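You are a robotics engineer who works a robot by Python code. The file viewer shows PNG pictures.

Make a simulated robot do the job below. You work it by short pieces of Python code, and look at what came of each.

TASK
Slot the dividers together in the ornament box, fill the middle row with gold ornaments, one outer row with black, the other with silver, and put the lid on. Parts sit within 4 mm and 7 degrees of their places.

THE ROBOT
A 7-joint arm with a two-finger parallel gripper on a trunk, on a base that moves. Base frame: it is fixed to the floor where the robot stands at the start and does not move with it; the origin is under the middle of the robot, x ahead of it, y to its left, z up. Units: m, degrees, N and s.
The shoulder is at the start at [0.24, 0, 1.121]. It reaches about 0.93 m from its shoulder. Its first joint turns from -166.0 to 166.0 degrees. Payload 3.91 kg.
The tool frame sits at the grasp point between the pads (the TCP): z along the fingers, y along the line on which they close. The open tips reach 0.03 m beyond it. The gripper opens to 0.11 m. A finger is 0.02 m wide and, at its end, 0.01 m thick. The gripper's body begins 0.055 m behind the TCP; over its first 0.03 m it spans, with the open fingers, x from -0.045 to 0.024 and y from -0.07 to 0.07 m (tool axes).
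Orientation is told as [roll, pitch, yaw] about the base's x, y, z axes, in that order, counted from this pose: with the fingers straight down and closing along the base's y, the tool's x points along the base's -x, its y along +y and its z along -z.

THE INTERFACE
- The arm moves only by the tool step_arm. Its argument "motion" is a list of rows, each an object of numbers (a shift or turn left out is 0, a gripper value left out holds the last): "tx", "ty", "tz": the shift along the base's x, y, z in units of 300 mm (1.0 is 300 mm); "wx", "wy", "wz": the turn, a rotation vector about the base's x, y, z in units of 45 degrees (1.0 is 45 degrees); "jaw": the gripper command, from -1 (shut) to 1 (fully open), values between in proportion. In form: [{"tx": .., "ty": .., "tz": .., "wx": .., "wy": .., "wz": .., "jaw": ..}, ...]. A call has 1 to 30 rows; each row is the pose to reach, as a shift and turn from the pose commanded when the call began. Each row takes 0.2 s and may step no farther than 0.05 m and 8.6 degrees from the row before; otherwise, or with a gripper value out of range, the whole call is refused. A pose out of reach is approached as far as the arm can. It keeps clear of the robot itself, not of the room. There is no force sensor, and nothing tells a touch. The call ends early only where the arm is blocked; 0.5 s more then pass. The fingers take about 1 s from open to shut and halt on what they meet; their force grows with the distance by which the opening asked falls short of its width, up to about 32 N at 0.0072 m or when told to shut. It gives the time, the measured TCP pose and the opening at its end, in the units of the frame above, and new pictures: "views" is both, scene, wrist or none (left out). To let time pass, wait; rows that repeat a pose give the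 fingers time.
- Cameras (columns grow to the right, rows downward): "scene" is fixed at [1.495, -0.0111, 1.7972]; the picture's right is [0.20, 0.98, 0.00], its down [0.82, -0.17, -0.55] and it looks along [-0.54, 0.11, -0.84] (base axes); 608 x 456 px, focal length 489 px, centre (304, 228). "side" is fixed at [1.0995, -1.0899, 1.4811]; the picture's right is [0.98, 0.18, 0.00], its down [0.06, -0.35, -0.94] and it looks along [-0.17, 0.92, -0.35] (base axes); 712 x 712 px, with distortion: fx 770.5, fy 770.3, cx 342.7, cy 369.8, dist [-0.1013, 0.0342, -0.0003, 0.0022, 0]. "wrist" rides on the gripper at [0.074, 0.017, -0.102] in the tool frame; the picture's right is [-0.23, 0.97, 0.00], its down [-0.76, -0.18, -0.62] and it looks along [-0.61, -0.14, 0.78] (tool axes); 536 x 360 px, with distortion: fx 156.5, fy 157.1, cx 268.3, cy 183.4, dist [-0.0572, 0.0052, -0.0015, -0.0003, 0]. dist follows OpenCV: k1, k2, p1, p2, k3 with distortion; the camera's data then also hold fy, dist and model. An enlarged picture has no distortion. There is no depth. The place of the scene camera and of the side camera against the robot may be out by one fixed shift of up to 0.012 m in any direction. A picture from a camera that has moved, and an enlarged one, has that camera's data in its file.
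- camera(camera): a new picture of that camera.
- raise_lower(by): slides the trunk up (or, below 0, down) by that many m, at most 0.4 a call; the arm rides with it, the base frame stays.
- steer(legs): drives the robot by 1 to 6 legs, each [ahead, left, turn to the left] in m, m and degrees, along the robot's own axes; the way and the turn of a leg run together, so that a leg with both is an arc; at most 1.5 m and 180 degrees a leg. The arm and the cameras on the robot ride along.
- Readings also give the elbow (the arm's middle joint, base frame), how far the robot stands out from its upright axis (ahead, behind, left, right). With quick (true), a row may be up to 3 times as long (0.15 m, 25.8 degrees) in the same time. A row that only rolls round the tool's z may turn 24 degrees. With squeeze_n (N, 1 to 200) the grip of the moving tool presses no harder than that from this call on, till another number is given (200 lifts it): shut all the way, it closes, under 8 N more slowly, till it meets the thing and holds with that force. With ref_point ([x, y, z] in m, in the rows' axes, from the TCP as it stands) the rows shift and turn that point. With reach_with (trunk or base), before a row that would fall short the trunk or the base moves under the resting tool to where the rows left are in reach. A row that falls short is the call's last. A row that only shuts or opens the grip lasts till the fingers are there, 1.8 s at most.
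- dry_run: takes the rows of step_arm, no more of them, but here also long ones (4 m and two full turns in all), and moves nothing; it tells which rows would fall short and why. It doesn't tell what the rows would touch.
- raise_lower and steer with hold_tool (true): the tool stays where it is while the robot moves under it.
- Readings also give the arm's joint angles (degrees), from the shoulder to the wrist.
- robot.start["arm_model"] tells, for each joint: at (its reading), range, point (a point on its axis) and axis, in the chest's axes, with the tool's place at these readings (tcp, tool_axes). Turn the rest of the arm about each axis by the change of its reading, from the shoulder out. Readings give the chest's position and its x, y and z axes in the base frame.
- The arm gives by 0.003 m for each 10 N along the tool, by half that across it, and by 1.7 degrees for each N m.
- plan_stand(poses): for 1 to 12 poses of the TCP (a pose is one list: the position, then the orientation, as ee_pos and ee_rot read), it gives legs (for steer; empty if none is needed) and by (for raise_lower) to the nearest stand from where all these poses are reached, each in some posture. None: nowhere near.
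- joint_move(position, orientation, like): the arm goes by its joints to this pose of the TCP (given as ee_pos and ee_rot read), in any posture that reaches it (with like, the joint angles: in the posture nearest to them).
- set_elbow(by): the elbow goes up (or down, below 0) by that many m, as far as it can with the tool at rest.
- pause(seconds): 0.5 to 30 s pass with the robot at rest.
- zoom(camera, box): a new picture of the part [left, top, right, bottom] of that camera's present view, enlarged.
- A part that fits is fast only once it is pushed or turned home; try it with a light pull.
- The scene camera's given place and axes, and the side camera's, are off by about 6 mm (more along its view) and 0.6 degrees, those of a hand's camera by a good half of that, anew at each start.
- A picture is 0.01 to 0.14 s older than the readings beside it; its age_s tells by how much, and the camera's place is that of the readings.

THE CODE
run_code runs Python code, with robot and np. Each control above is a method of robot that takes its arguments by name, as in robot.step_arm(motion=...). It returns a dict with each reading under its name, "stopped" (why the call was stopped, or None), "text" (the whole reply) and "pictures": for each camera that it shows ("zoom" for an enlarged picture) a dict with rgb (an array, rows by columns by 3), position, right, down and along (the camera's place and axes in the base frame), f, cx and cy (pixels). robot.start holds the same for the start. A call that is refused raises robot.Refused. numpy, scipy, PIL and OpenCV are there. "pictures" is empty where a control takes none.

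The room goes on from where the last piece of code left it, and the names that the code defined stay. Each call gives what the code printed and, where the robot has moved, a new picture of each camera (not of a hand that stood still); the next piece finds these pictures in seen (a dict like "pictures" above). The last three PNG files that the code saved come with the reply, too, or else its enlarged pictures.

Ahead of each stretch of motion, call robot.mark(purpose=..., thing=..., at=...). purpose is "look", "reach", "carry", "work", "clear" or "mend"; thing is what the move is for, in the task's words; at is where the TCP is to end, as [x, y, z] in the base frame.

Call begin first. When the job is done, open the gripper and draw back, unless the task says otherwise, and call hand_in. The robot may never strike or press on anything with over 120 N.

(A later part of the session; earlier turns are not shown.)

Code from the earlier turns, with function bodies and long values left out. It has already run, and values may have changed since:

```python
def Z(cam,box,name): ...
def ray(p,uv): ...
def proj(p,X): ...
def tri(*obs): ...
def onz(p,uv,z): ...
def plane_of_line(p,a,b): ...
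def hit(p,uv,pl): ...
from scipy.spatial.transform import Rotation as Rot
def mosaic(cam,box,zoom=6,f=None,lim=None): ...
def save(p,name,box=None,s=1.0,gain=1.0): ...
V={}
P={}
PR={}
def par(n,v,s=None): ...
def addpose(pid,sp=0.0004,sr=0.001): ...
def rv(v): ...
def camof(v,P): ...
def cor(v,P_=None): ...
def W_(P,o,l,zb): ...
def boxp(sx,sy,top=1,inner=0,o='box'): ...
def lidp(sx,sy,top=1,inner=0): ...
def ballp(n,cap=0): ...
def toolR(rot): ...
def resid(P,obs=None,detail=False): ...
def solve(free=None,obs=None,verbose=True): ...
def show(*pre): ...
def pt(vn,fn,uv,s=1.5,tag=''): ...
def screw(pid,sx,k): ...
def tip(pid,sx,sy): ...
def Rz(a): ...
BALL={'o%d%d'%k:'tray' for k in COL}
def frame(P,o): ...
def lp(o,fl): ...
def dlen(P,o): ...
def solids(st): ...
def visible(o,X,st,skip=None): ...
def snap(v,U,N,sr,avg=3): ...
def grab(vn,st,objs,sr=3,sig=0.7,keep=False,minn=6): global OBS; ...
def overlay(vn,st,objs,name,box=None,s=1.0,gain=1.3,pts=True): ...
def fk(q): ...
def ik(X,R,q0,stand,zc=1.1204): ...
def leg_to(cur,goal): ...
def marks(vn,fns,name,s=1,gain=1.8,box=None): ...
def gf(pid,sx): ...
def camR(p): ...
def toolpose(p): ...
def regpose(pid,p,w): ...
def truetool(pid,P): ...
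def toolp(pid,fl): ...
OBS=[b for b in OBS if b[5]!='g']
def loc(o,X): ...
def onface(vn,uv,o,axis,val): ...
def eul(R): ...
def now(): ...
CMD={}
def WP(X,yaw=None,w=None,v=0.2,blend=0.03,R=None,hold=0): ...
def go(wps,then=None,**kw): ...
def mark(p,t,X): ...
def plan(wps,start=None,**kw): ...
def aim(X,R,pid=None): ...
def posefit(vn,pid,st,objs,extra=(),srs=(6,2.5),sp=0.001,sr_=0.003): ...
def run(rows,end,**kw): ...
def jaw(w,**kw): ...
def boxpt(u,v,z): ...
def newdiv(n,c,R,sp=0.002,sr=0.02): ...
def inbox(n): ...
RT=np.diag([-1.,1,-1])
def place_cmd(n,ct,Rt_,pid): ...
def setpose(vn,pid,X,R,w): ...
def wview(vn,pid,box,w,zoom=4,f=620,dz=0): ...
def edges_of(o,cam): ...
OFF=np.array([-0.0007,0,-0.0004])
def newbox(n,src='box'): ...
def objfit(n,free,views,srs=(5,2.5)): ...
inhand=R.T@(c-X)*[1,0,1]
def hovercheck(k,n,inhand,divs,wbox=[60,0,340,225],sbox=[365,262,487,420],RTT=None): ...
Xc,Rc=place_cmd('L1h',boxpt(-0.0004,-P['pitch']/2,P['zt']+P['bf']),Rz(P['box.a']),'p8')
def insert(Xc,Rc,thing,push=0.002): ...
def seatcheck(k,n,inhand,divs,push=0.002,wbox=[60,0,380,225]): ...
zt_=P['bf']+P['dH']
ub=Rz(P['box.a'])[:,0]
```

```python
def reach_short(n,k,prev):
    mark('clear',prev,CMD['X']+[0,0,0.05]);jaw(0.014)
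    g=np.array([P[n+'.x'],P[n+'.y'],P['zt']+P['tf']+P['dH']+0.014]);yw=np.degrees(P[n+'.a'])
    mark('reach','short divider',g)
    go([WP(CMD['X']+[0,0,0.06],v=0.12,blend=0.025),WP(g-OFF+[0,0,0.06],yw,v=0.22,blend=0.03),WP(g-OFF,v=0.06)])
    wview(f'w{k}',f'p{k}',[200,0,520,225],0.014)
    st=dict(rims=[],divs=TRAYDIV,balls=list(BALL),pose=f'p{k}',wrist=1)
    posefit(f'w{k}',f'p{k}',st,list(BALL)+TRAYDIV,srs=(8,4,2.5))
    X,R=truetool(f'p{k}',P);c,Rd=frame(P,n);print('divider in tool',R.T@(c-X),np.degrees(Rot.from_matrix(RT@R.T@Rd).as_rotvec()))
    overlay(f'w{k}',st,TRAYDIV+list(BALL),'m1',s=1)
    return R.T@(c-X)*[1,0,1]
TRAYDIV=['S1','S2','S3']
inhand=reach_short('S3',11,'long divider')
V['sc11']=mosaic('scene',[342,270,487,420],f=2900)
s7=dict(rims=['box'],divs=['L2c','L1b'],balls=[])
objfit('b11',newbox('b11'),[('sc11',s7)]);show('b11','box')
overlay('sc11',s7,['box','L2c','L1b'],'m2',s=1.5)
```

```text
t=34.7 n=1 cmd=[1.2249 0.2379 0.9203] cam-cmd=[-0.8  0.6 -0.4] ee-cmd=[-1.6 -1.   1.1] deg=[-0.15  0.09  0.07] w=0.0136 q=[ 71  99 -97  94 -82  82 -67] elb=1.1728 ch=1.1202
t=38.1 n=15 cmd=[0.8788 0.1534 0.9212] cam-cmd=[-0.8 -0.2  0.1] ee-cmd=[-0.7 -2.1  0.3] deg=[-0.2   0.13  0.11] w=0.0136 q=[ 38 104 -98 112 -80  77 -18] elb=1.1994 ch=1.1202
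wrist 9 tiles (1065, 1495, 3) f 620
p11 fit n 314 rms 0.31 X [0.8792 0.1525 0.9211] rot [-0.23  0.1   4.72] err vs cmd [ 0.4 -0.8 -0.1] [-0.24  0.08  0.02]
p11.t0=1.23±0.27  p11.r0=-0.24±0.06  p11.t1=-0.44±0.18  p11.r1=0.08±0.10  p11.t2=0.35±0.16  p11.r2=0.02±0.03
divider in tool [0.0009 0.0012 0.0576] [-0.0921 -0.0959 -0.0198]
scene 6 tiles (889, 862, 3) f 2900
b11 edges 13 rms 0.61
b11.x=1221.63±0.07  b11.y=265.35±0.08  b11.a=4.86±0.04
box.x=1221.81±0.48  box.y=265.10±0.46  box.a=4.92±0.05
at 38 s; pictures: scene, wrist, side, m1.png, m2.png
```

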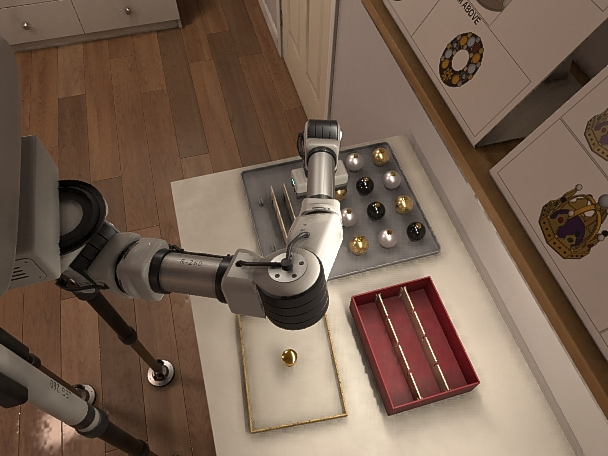

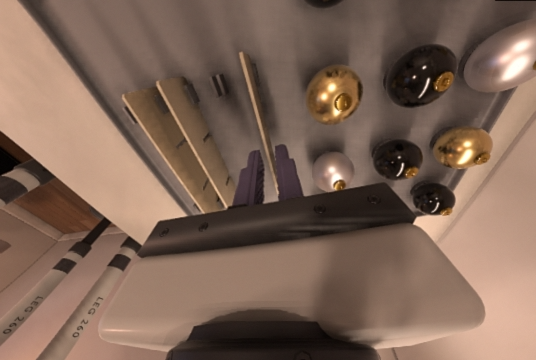

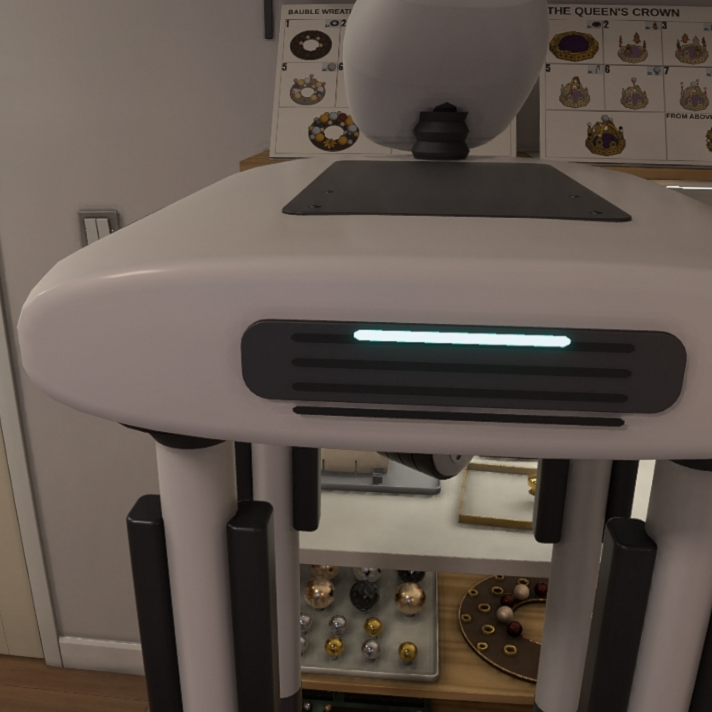

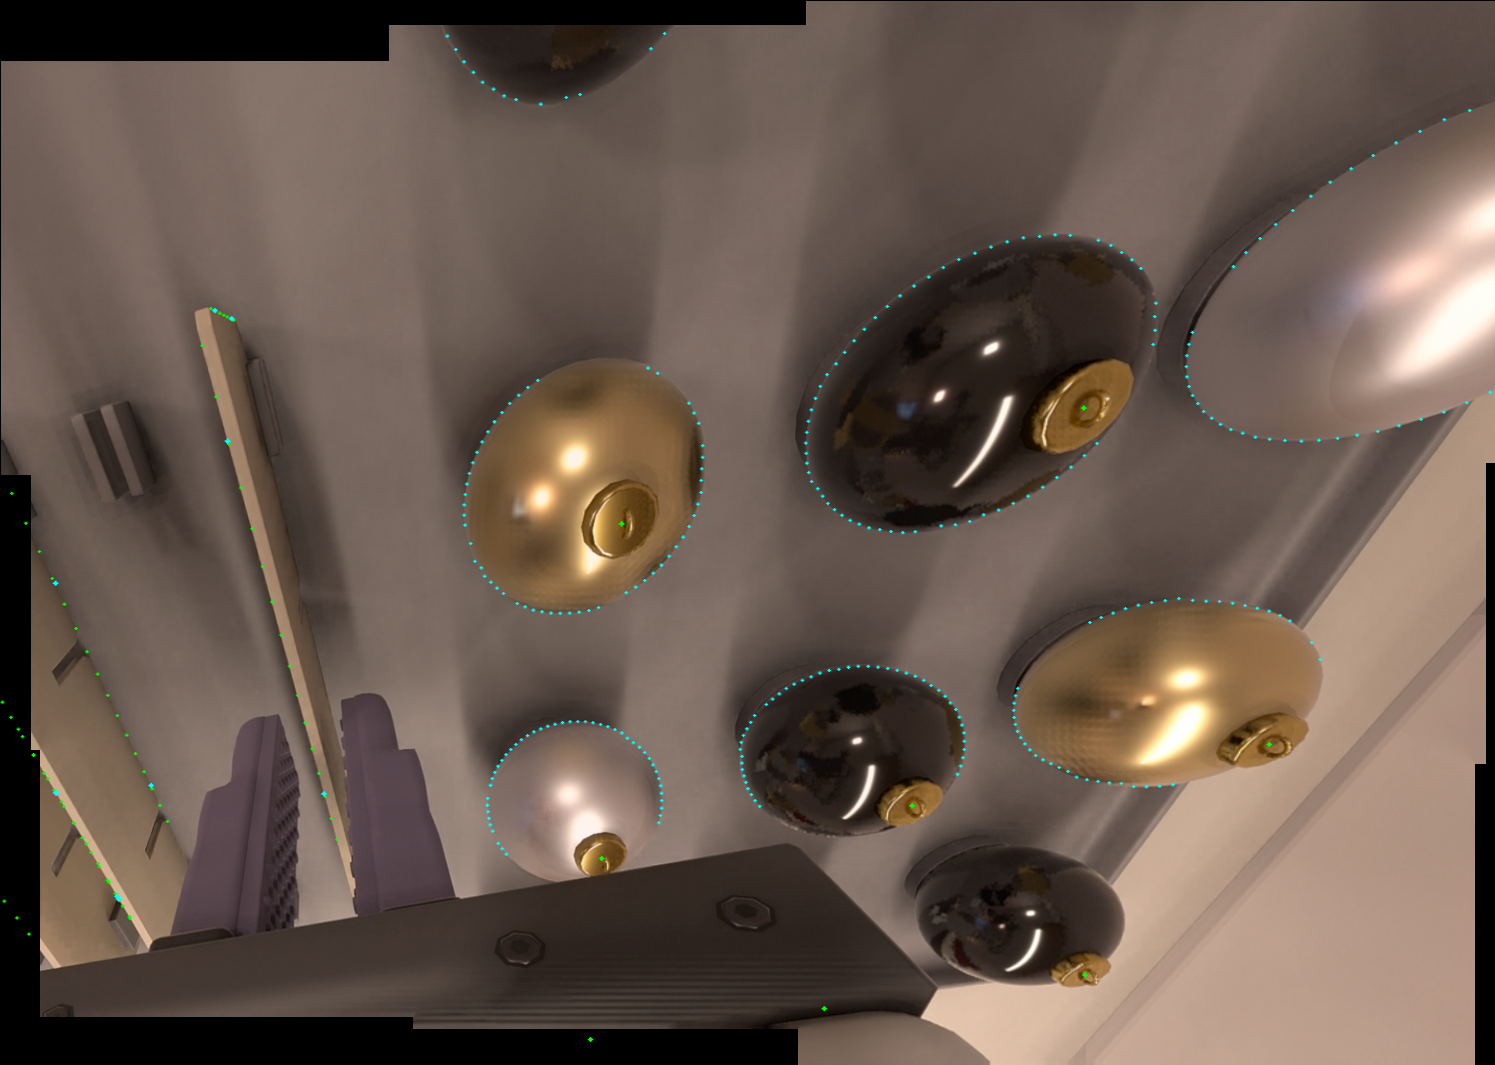

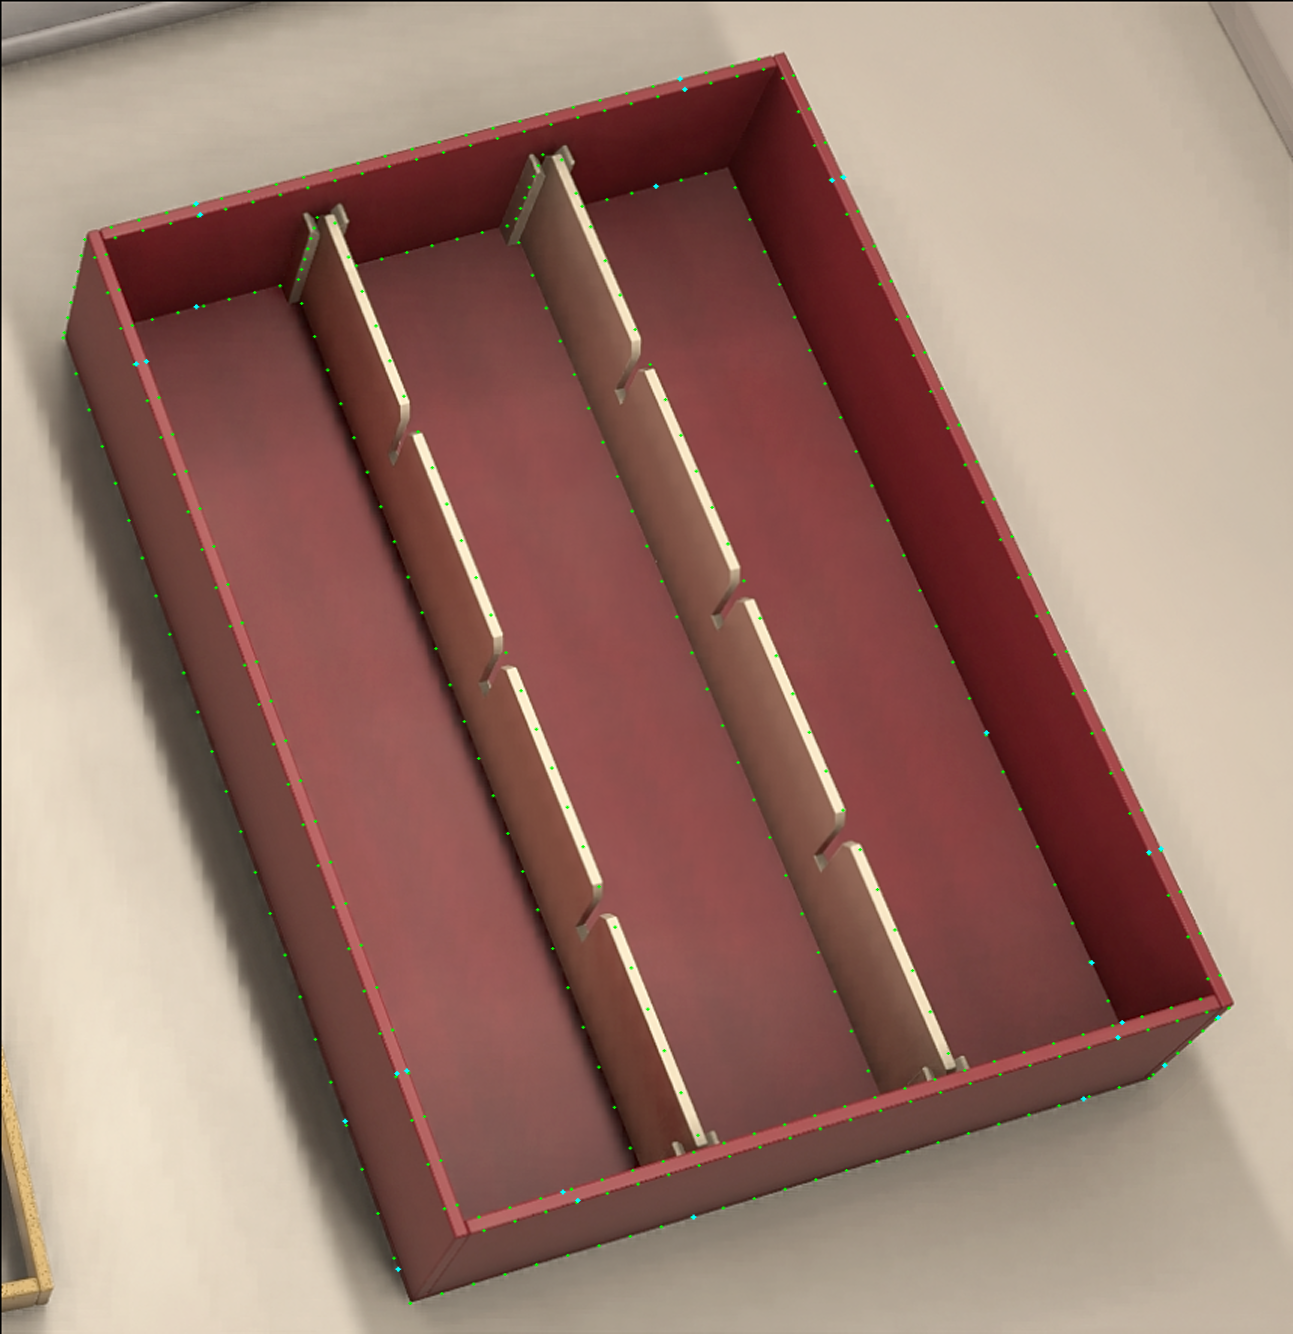

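```python
for k in 'xya': P['box.'+k]=P['b11.'+k]
def refit_long(vn,s_):
    for n in('L2c','L1b'):
        P[n+'.z']=P['zt']+P['bf'];P[n+'.ry']=0;PR[n+'.x']=(P[n+'.x'],0.0003)
        objfit(n,[n+'.y',n+'.rx',n+'.a'],[(vn,s_)],srs=(4,2.5));inbox(n)
refit_long('sc11',s7)
for nm,uvs in(('L1',[(405,402),(417,434),(498,636),(512,669),(598,883),(612,918)]),('L2',[(636,338),(650,371),(735,568),(750,601),(840,810),(855,845)])):
    q=np.array([onface('sc11',np.array(uv)/1.5,'box',2,zt_) for uv in uvs]);print(nm,((q[::2]+q[1::2])/2).round(2).tolist())
def grip_and_carry(n,k,u):
    X,R=truetool(f'p{k}',P);c,Rd=frame(P,n);dy=(R.T@(c-X))[1]
    if abs(dy)>0.0007:
        d=R[:,1]*dy*0.8;row=dict(tx=d[0]/.3,ty=d[1]/.3,jaw=CMD['w']/0.055-1)
        r=run([row,dict(row,jaw=-1)],dict(X=CMD['X']+d*[1,1,0],R=CMD['R'],w=0))
    else: r=jaw(0)
    assert 0.0002<r['gripper_width']<0.005,r['gripper_width']
    ya=np.degrees(P['box.a'])-90;H=boxpt(u,0,0.980)-OFF-toolR([0,0,ya])@inhand*[1,1,0]
    mark('carry','short divider',boxpt(u,0,0.9205))
    go([WP(CMD['X']+[0,0,0.085],v=0.1,blend=0.025),WP(H+[0,0,0.025],ya,v=0.22,blend=0.018),WP(H,v=0.06)])
    TRAYDIV.remove(n)
grip_and_carry('S3',11,0.0004)
hovercheck(12,'S3h',inhand,['L2c','L1b'],wbox=[90,0,440,225],sbox=[345,280,487,420])
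```

```text
L2c edges [('sc7', 'top'), ('sc7', 'bot'), ('sc7', 'end-1'), ('sc11', 'top'), ('sc11', 'bot'), ('sc11', 'end-1')] rms 0.69
L2c -bot [-108.65   27.47    3.81] | L2c +bot [108.01  27.03   3.81] | L2c midtop [-0.32 27.39 47.13] | 
L1b edges [('sc11', 'top'), ('sc11', 'bot'), ('sc11', 'end-1')] rms 1.38
L1b -bot [-107.59  -28.64    3.81] | L1b +bot [109.06 -29.02   3.81] | L1b midtop [  0.74 -29.74  47.12] | 
L1 [[-54.93, -27.67, 47.13], [0.68, -27.66, 47.13], [55.99, -27.53, 47.13]]
L2 [[-55.17, 27.77, 47.13], [0.32, 27.65, 47.13], [55.46, 27.52, 47.13]]
t=38.8 n=2 cmd=[0.8787 0.1543 0.9212] cam-cmd=[ 0.2 -0.9  1. ] ee-cmd=[ 0.4 -1.7  1.1] deg=[-0.16  0.04  0.09] w=0.0013 q=[ 38 104 -98 112 -80  77 -18] elb=1.196 ch=1.1202
t=42.6 n=17 cmd=[1.2228 0.2645 0.9804] cam-cmd=[ 0.3  0.1 -0. ] ee-cmd=[-2.1  1.3  0.3] deg=[0.17 0.18 0.25] w=0.0015 q=[ 66 106 -98  87 -73  83  19] elb=1.2186 ch=1.1208
wrist 9 tiles (1016, 1643, 3) f 620
scene 4 tiles (830, 844, 3) f 2900
p12 fit n 22 rms 0.78 X [1.2218 0.2647 0.9798] rot [ -0.11   0.12 -84.93] err vs cmd [-1.   0.2 -0.6] [0.11 0.12 0.21]
p12.t0=-0.32±0.39  p12.r0=0.11±0.06  p12.t1=0.08±0.23  p12.r1=0.12±0.09  p12.t2=-0.05±0.13  p12.r2=0.21±0.03
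S3h -bot [-0.26 81.13 63.06] | S3h +bot [  0.32 -80.4   62.73] | S3h midtop [  0.12   0.28 106.21] | 
S3h edges [('w12', 'top'), ('w12', 'end-1'), ('sc12', 'top'), ('sc12', 'bot'), ('sc12', 'end1')] rms 0.24
S3h -bot [-0.36 81.3  62.88] | S3h +bot [  0.57 -80.22  62.68] | S3h midtop [  0.13   0.49 106.1 ] |
at 43 s; pictures: scene, wrist, side, m1.png, m2.png
```

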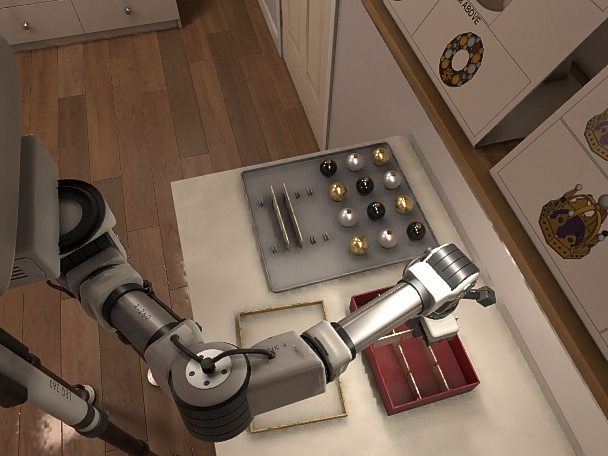

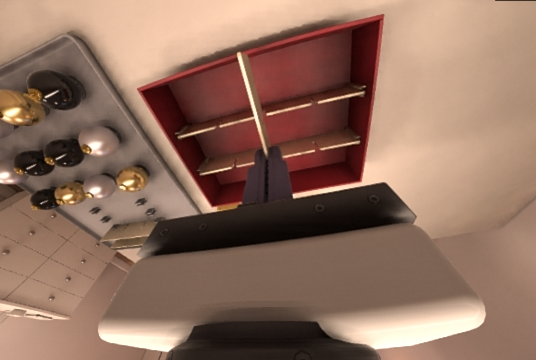

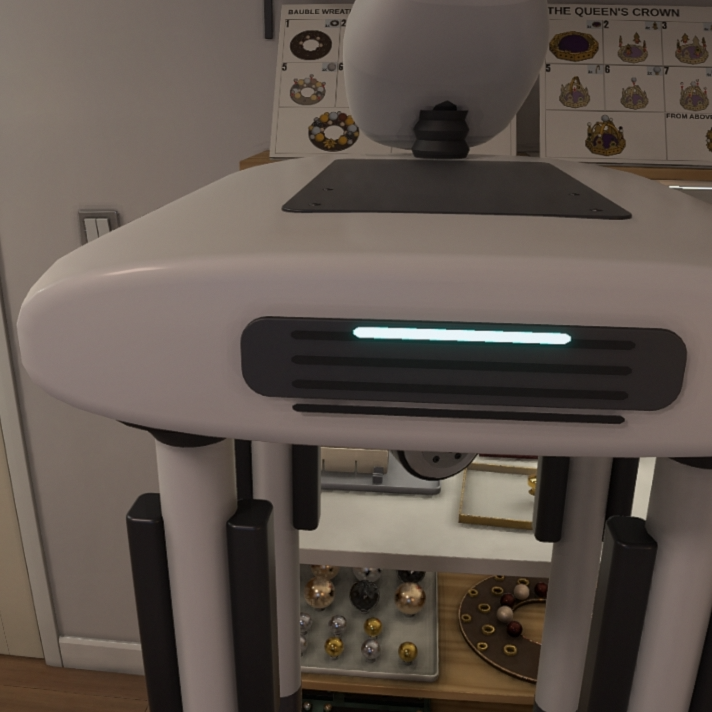

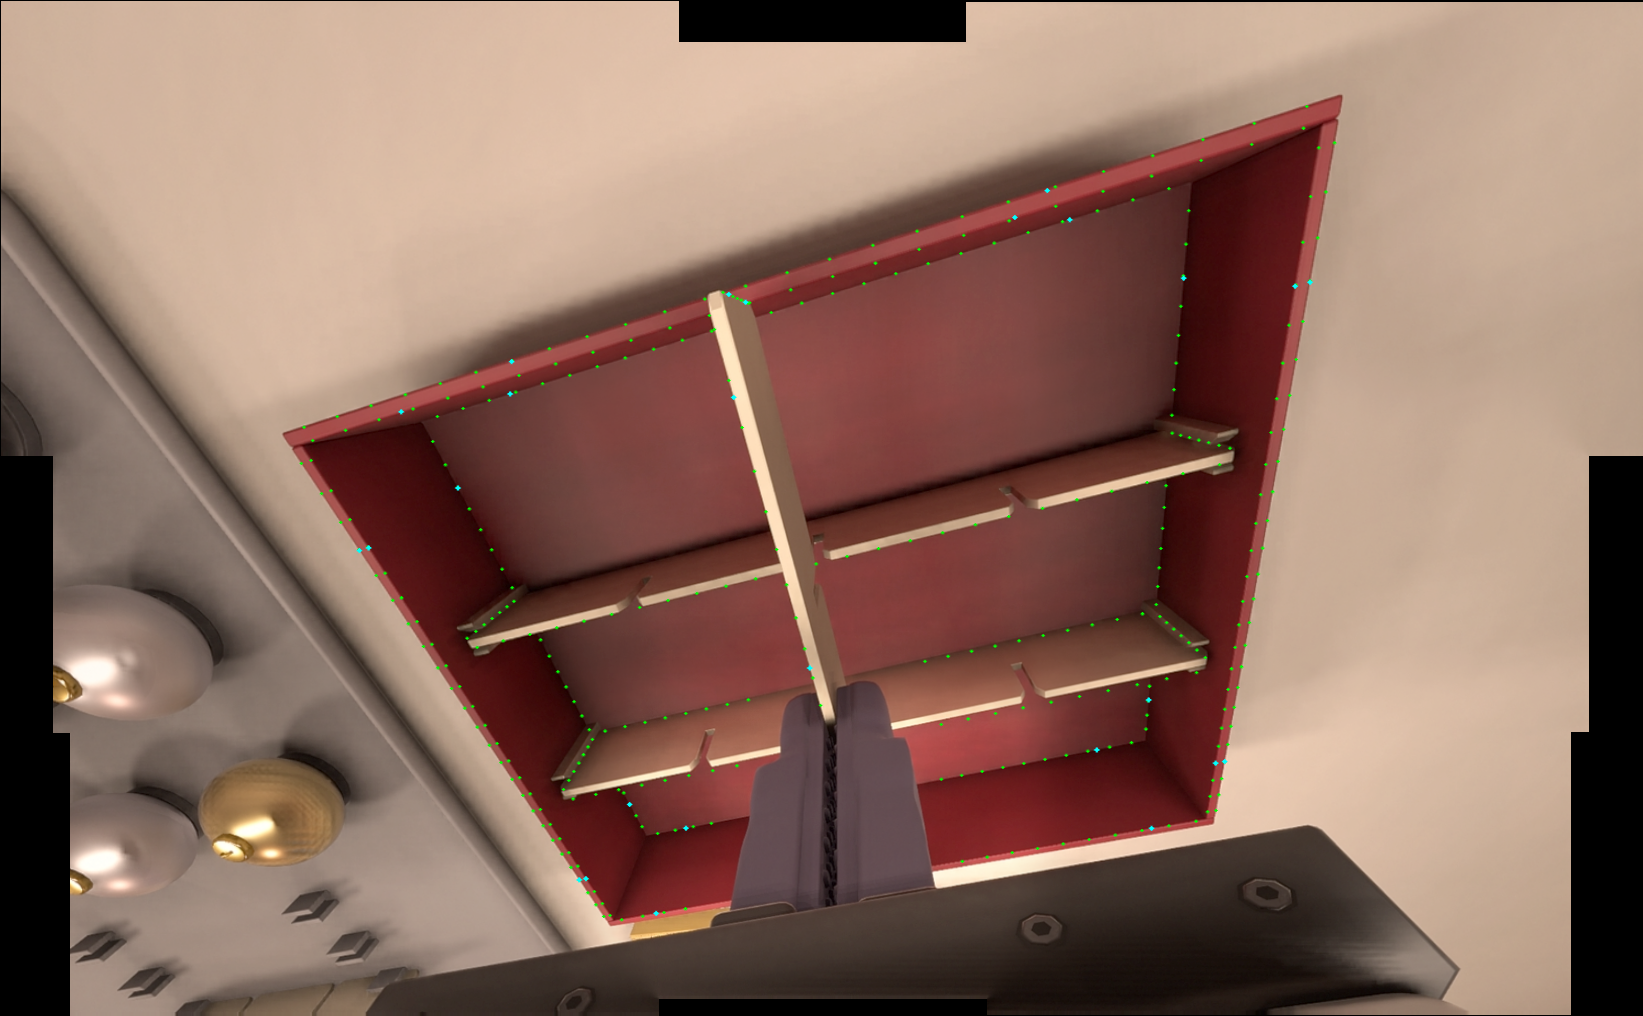

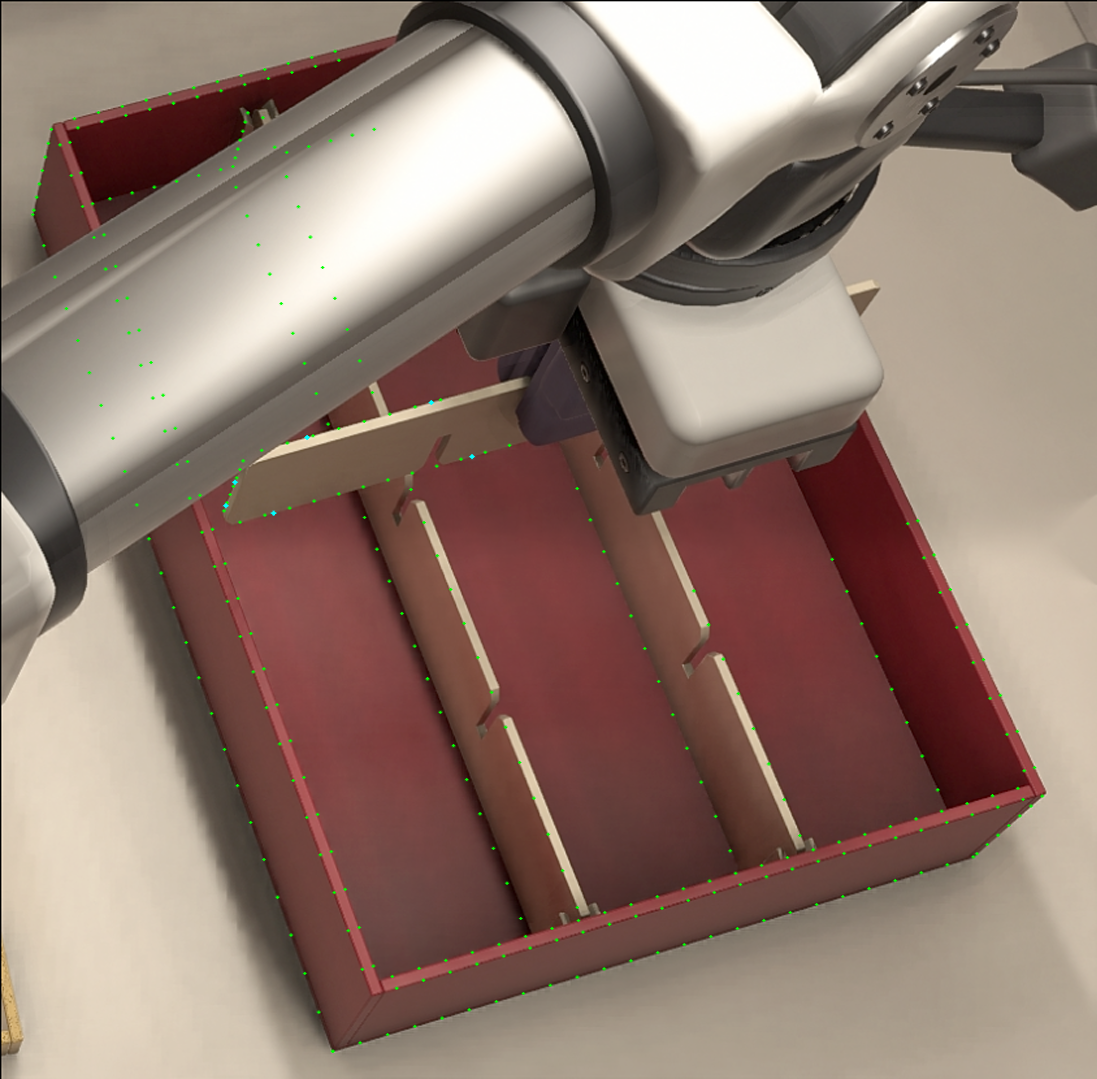

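```python
newdiv('L1b',boxpt(0.0006,-0.02765,P['zt']+P['bf']),Rz(P['box.a']));newdiv('L2c',boxpt(0.0002,0.02765,P['zt']+P['bf']),Rz(P['box.a']))
OBS=[b for b in OBS if not b[5].startswith(('L1b','L2c'))]
Xc,Rc=place_cmd('S3h',boxpt(0.00045,0,P['zt']+P['bf']),Rz(P['box.a']-np.radians(89.7)),'p12');print((Xc-CMD['X'])*1e3,eul(Rc))
r=insert(Xc,Rc,'short divider')
seatcheck(13,'S3b',inhand,['L2c','L1b'],wbox=[40,0,480,225])
```

```text
[  0.3427  -0.4404 -58.9652] [  0.041   -0.0705 -85.1674]
t=44.9 n=10 cmd=[1.2231 0.264  0.9194] cam-cmd=[0.8 1.3 1.9] ee-cmd=[-1.5 -2.   2.7] deg=[0.27 0.16 0.28] w=0.0015 q=[  66  102 -102   88  -77   78   20] elb=1.1926 ch=1.121
wrist 12 tiles (1052, 2072, 3) f 620
p13 fit n 18 rms 0.49 X [1.2224 0.2638 0.9211] rot [ -0.02   0.15 -84.9 ] err vs cmd [-0.8 -0.2  1.6] [0.22 0.08 0.26]
p13.t0=-0.26±0.49  p13.r0=0.22±0.06  p13.t1=-0.59±0.13  p13.r1=0.08±0.13  p13.t2=0.02±0.10  p13.r2=0.26±0.03
S3b -bot [ 0.28 80.21  4.36] | S3b +bot [  0.93 -81.32   3.93] | S3b midtop [ 0.62 -0.67 47.46] |
at 45 s; pictures: scene, wrist, side
```

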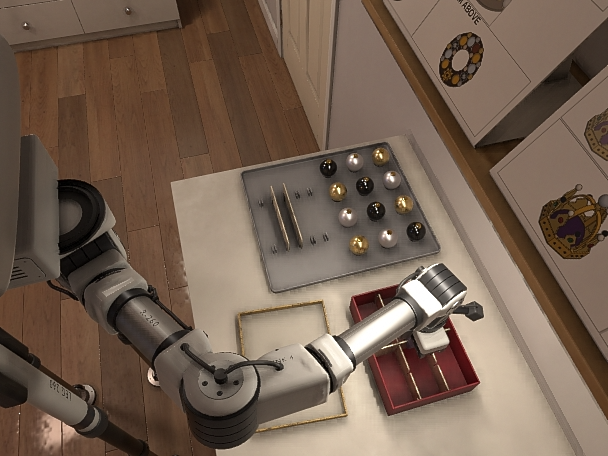

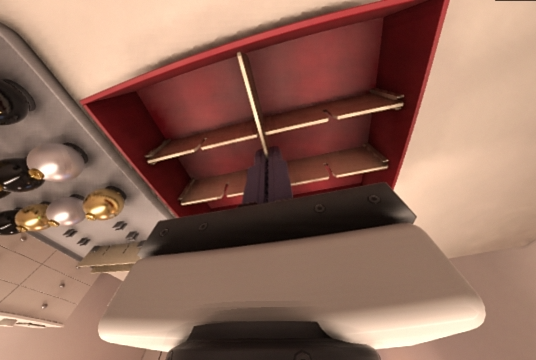

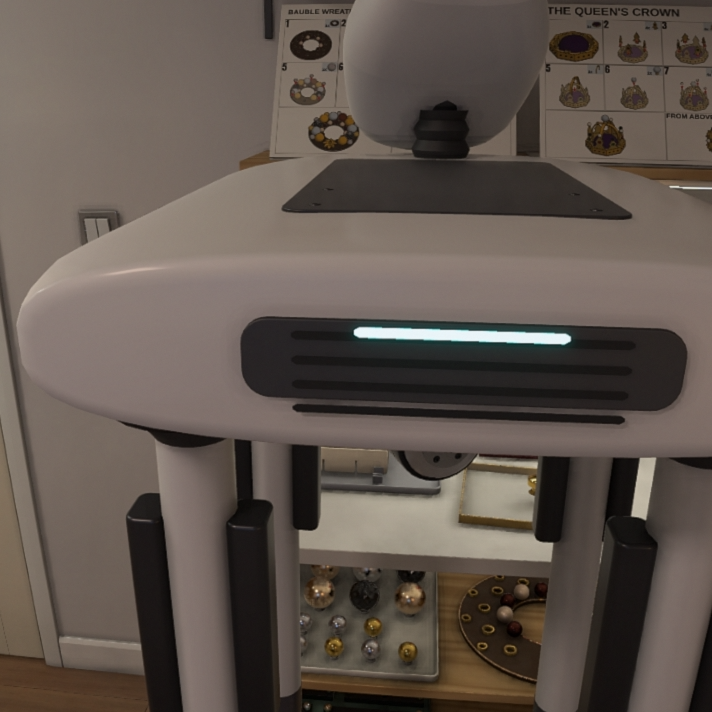

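```python
z=Z('wrist',[215,95,305,155],'m2')
z=Z('scene',[365,320,467,396],'m3')
```

```text
m2 (357, 536, 3) {'position': array([1.2344, 0.3398, 1.0239]), 'right': array([ 0.9903, -0.1393, -0.0028]), 'down': array([-0.1075, -0.7766,  0.6208]), 'along': array([-0.0886, -0.6145, -0.7839]), 'f': 906.3, 'cx': 317.4, 'cy': 521.0, 'age_s': 0.015}
m3 (456, 608, 3) {'position': array([ 1.495 , -0.0111,  1.7972]), 'right': array([0.2015, 0.9795, 0.    ]), 'down': array([ 0.8193, -0.1685, -0.5481]), 'along': array([-0.5369,  0.1104, -0.8364]), 'f': 2914.0, 'cx': -363.6, 'cy': -546.9, 'age_s': 0.047}
at 45 s; pictures: m2.png, m3.png
```

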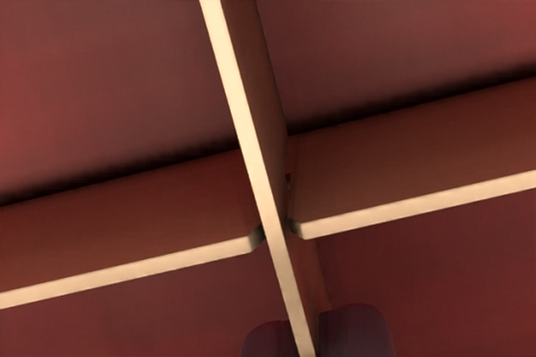

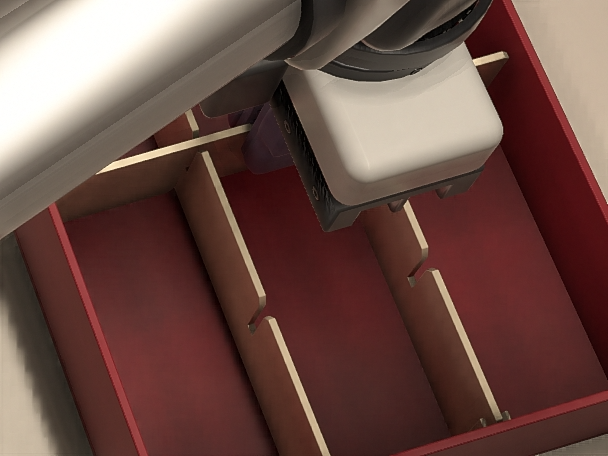

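```python
inhand=reach_short('S2',14,'short divider')
def boxupdate(k,divs):
    V[f'sc{k}']=mosaic('scene',[342,270,487,420],f=2900);s_=dict(rims=['box'],divs=divs,balls=[])
    objfit(f'b{k}',newbox(f'b{k}'),[(f'sc{k}',s_)]);show(f'b{k}.','box')
    for a in 'xya': P['box.'+a]=P[f'b{k}.{a}']
    overlay(f'sc{k}',s_,['box']+divs,'m2',s=1.5)
boxupdate(14,['L2c','L1b','S3b'])
```

```text
t=45.8 n=1 cmd=[1.2231 0.264  0.9194] cam-cmd=[ 0.3  0.7 -0.6] ee-cmd=[-0.8 -0.1  0.7] deg=[ 0.12  0.11 -0.21] w=0.0143 q=[  66  102 -102   88  -77   78   20] elb=1.1905 ch=1.1208
t=49.8 n=18 cmd=[0.8838 0.0938 0.9212] cam-cmd=[-1.8  1.3 -1. ] ee-cmd=[-2.9  0.3  0.8] deg=[ 0.13 -0.26  0.04] w=0.0143 q=[ 41 103 -96 123 -82  78 -10] elb=1.1969 ch=1.1198
wrist 9 tiles (1065, 1495, 3) f 620
p14 fit n 247 rms 0.25 X [0.8821 0.094  0.92  ] rot [ 0.1  -0.06  4.74] err vs cmd [-1.7  0.3 -1.1] [ 0.1  -0.05  0.02]
p14.t0=-1.10±0.26  p14.r0=0.10±0.08  p14.t1=0.08±0.23  p14.r1=-0.05±0.11  p14.t2=-0.78±0.21  p14.r2=0.02±0.02
divider in tool [-0.0009 -0.0005  0.0566] [-0.1051  0.0564 -0.0157]
scene 6 tiles (889, 862, 3) f 2900
b14 edges 14 rms 0.75
b14.x=1221.62±0.07  b14.y=265.40±0.07  b14.a=4.86±0.04
box.x=1221.63±0.48  box.y=265.35±0.46  box.a=4.86±0.05
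at 50 s; pictures: scene, wrist, side, m1.png, m2.png
```

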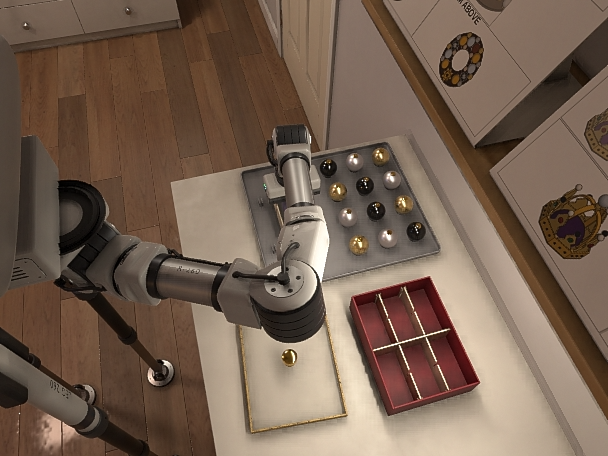

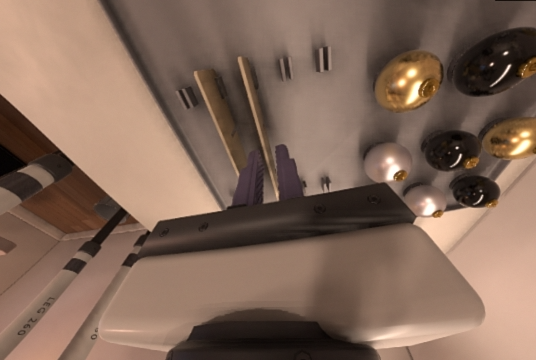

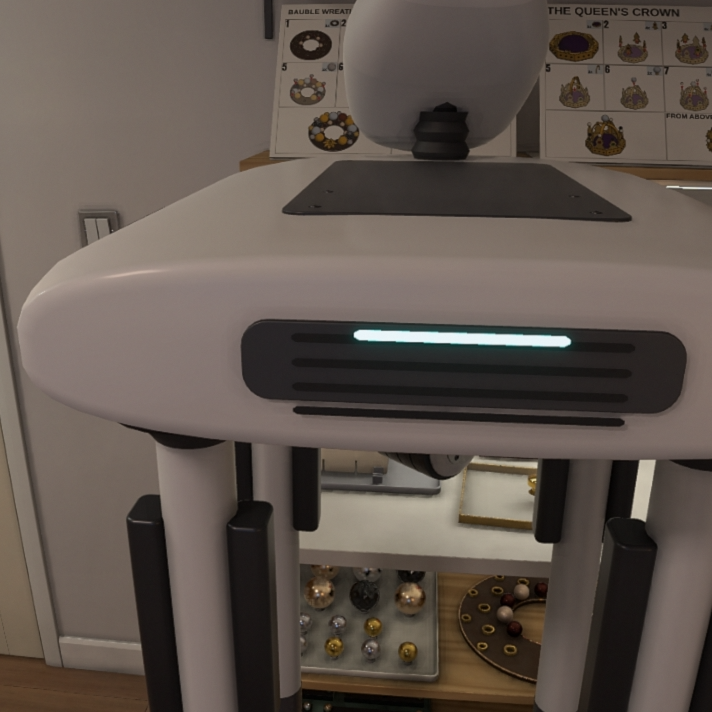

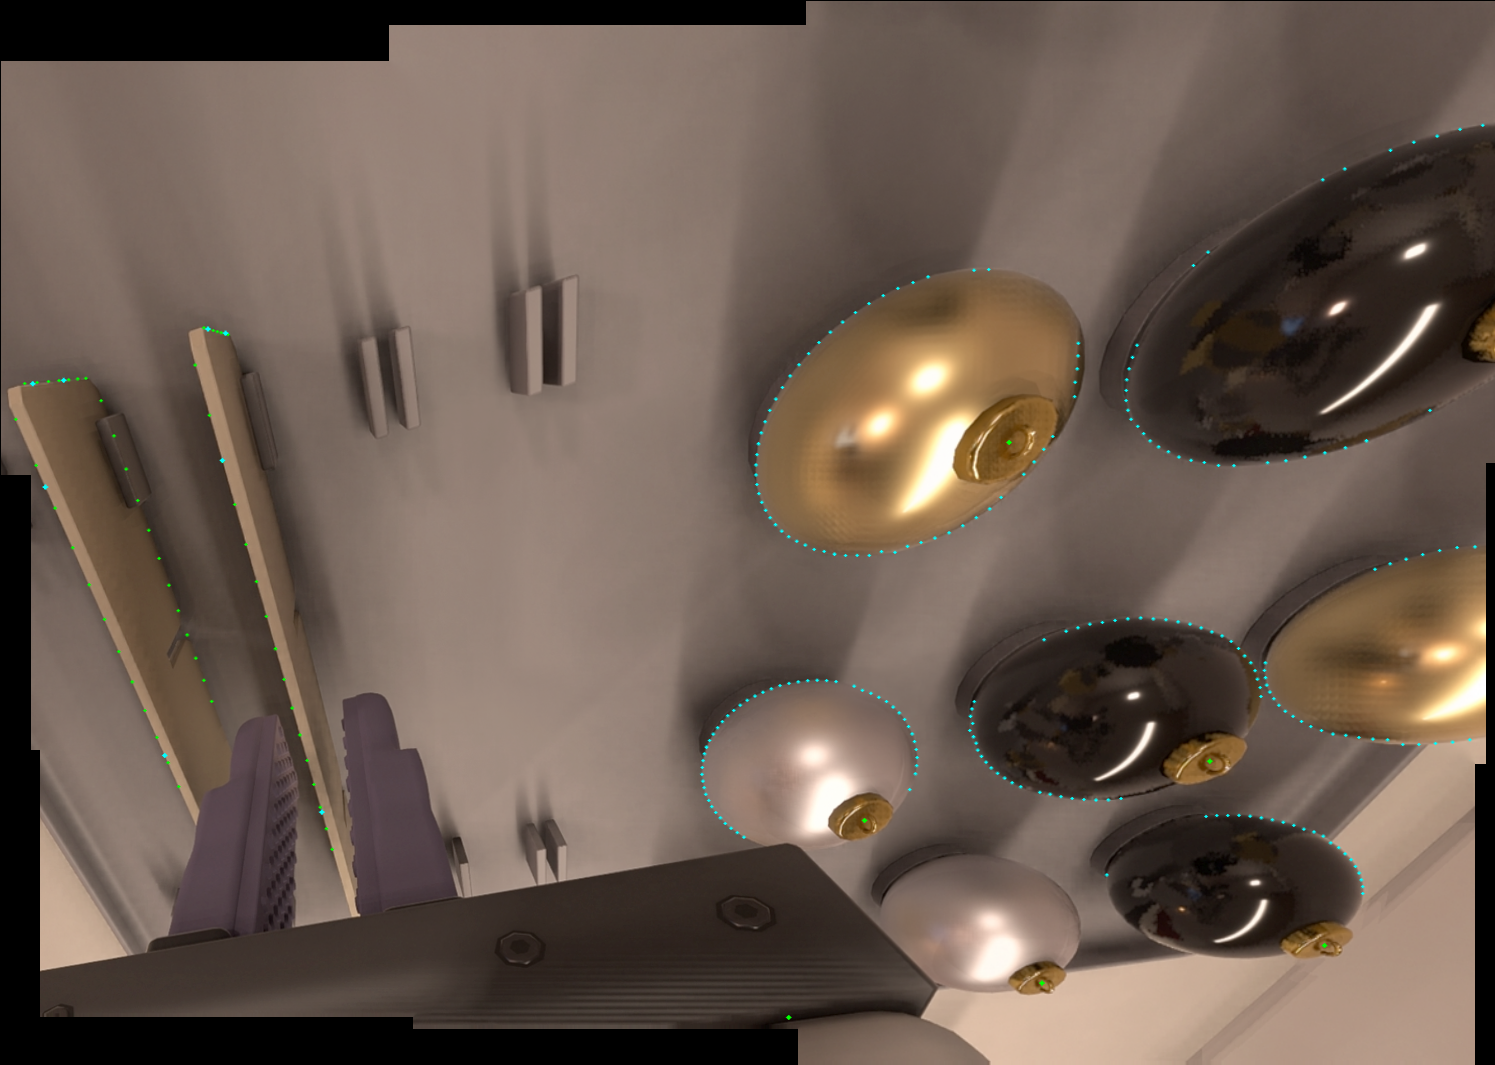

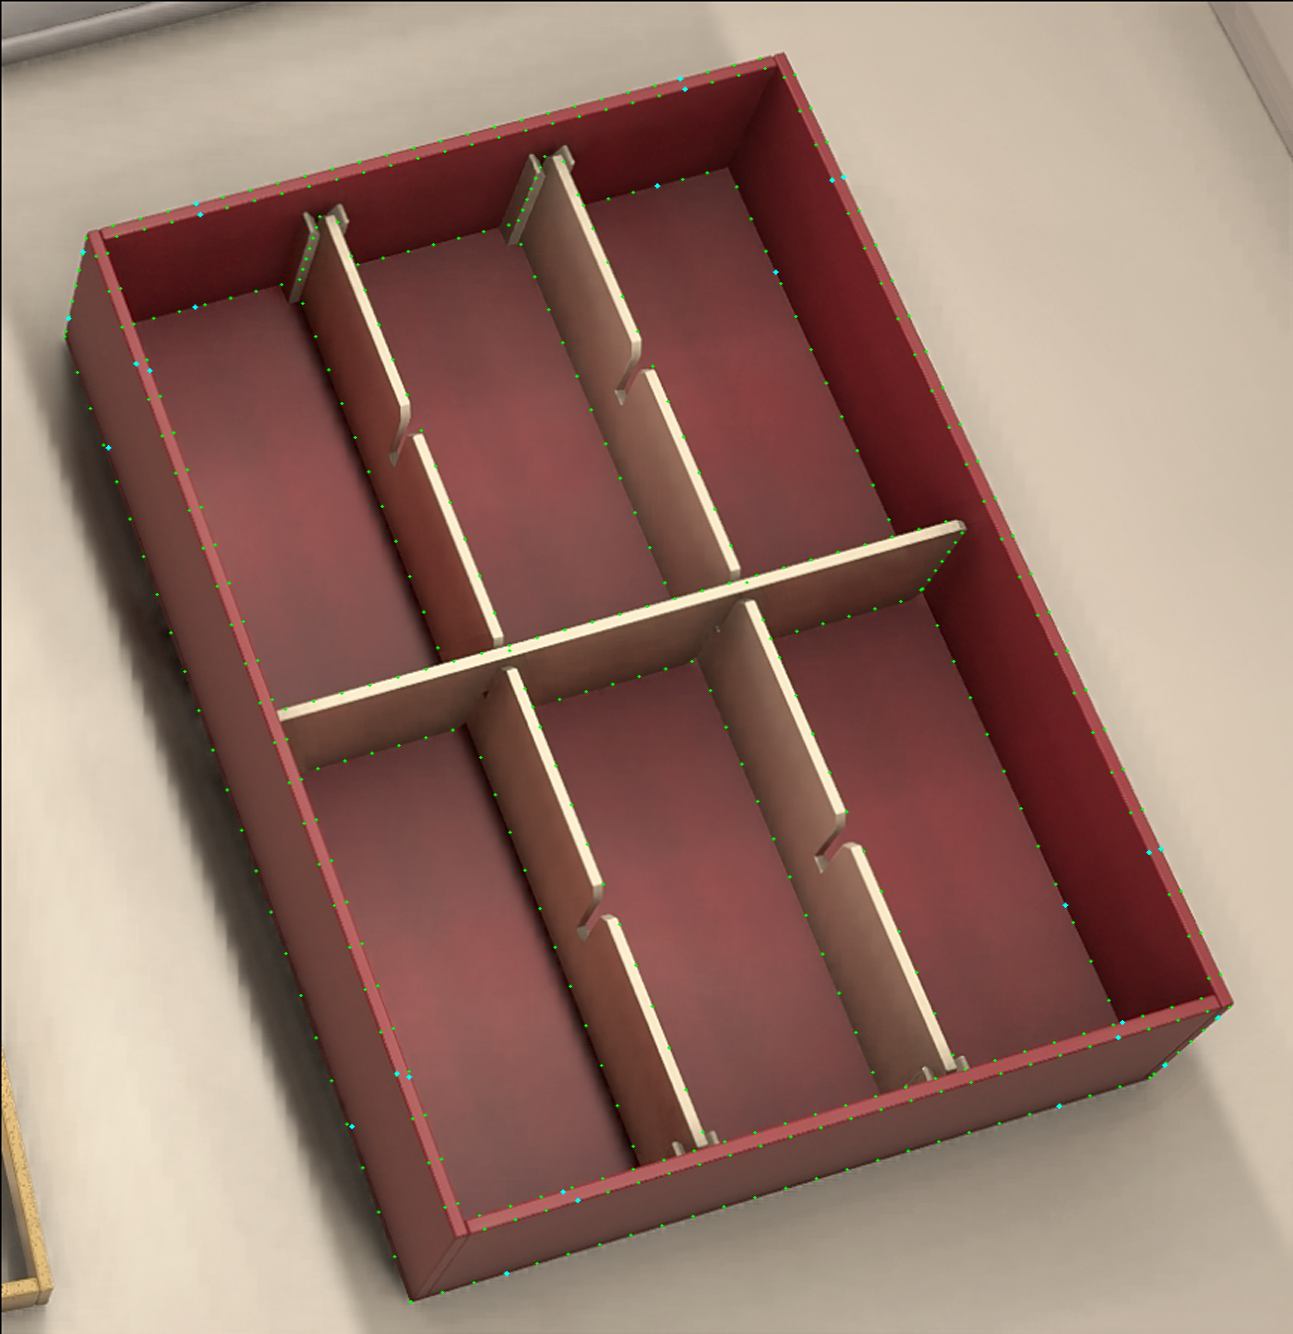

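```python
grip_and_carry('S2',14,0.0560)
hovercheck(15,'S2h',inhand,['L2c','L1b','S3b'],wbox=[60,0,400,225],sbox=[350,300,487,420])
```

```text
t=50.6 n=1 cmd=[0.8838 0.0938 0.9212] cam-cmd=[-1.9  1.3 -1. ] ee-cmd=[-3.   0.3  0.8] deg=[ 0.14 -0.26  0.04] w=0.0013 q=[ 41 103 -96 123 -82  78 -10] elb=1.1969 ch=1.1198
t=54.6 n=18 cmd=[1.278  0.2711 0.9804] cam-cmd=[-0.8  1.  -0. ] ee-cmd=[-2.1  0.1 -0.4] deg=[-0.12  0.16 -0.04] w=0.0013 q=[ 68 105 -98  80 -73  85  11] elb=1.2067 ch=1.1198
wrist 9 tiles (1038, 1594, 3) f 620
scene 4 tiles (711, 814, 3) f 2900
p15 fit n 20 rms 0.74 X [1.2762 0.2704 0.9804] rot [ -0.1   -0.16 -85.16] err vs cmd [-1.8 -0.6 -0. ] [-0.17  0.09 -0.02]
p15.t0=-0.93±0.38  p15.r0=-0.17±0.07  p15.t1=-0.34±0.25  p15.r1=0.09±0.10  p15.t2=0.15±0.27  p15.r2=-0.02±0.04
S2h -bot [54.77 80.06 64.25] | S2h +bot [ 54.71 -81.47  64.71] | S2h midtop [ 54.81  -0.59 107.8 ] | 
S2h edges [('w15', 'top'), ('w15', 'end-1'), ('sc15', 'top'), ('sc15', 'bot'), ('sc15', 'end1')] rms 0.23
S2h -bot [54.65 79.97 64.31] | S2h +bot [ 54.97 -81.55  64.39] | S2h midtop [ 54.8   -0.77 107.67] |
at 55 s; pictures: scene, wrist, side, m1.png, m2.png
```

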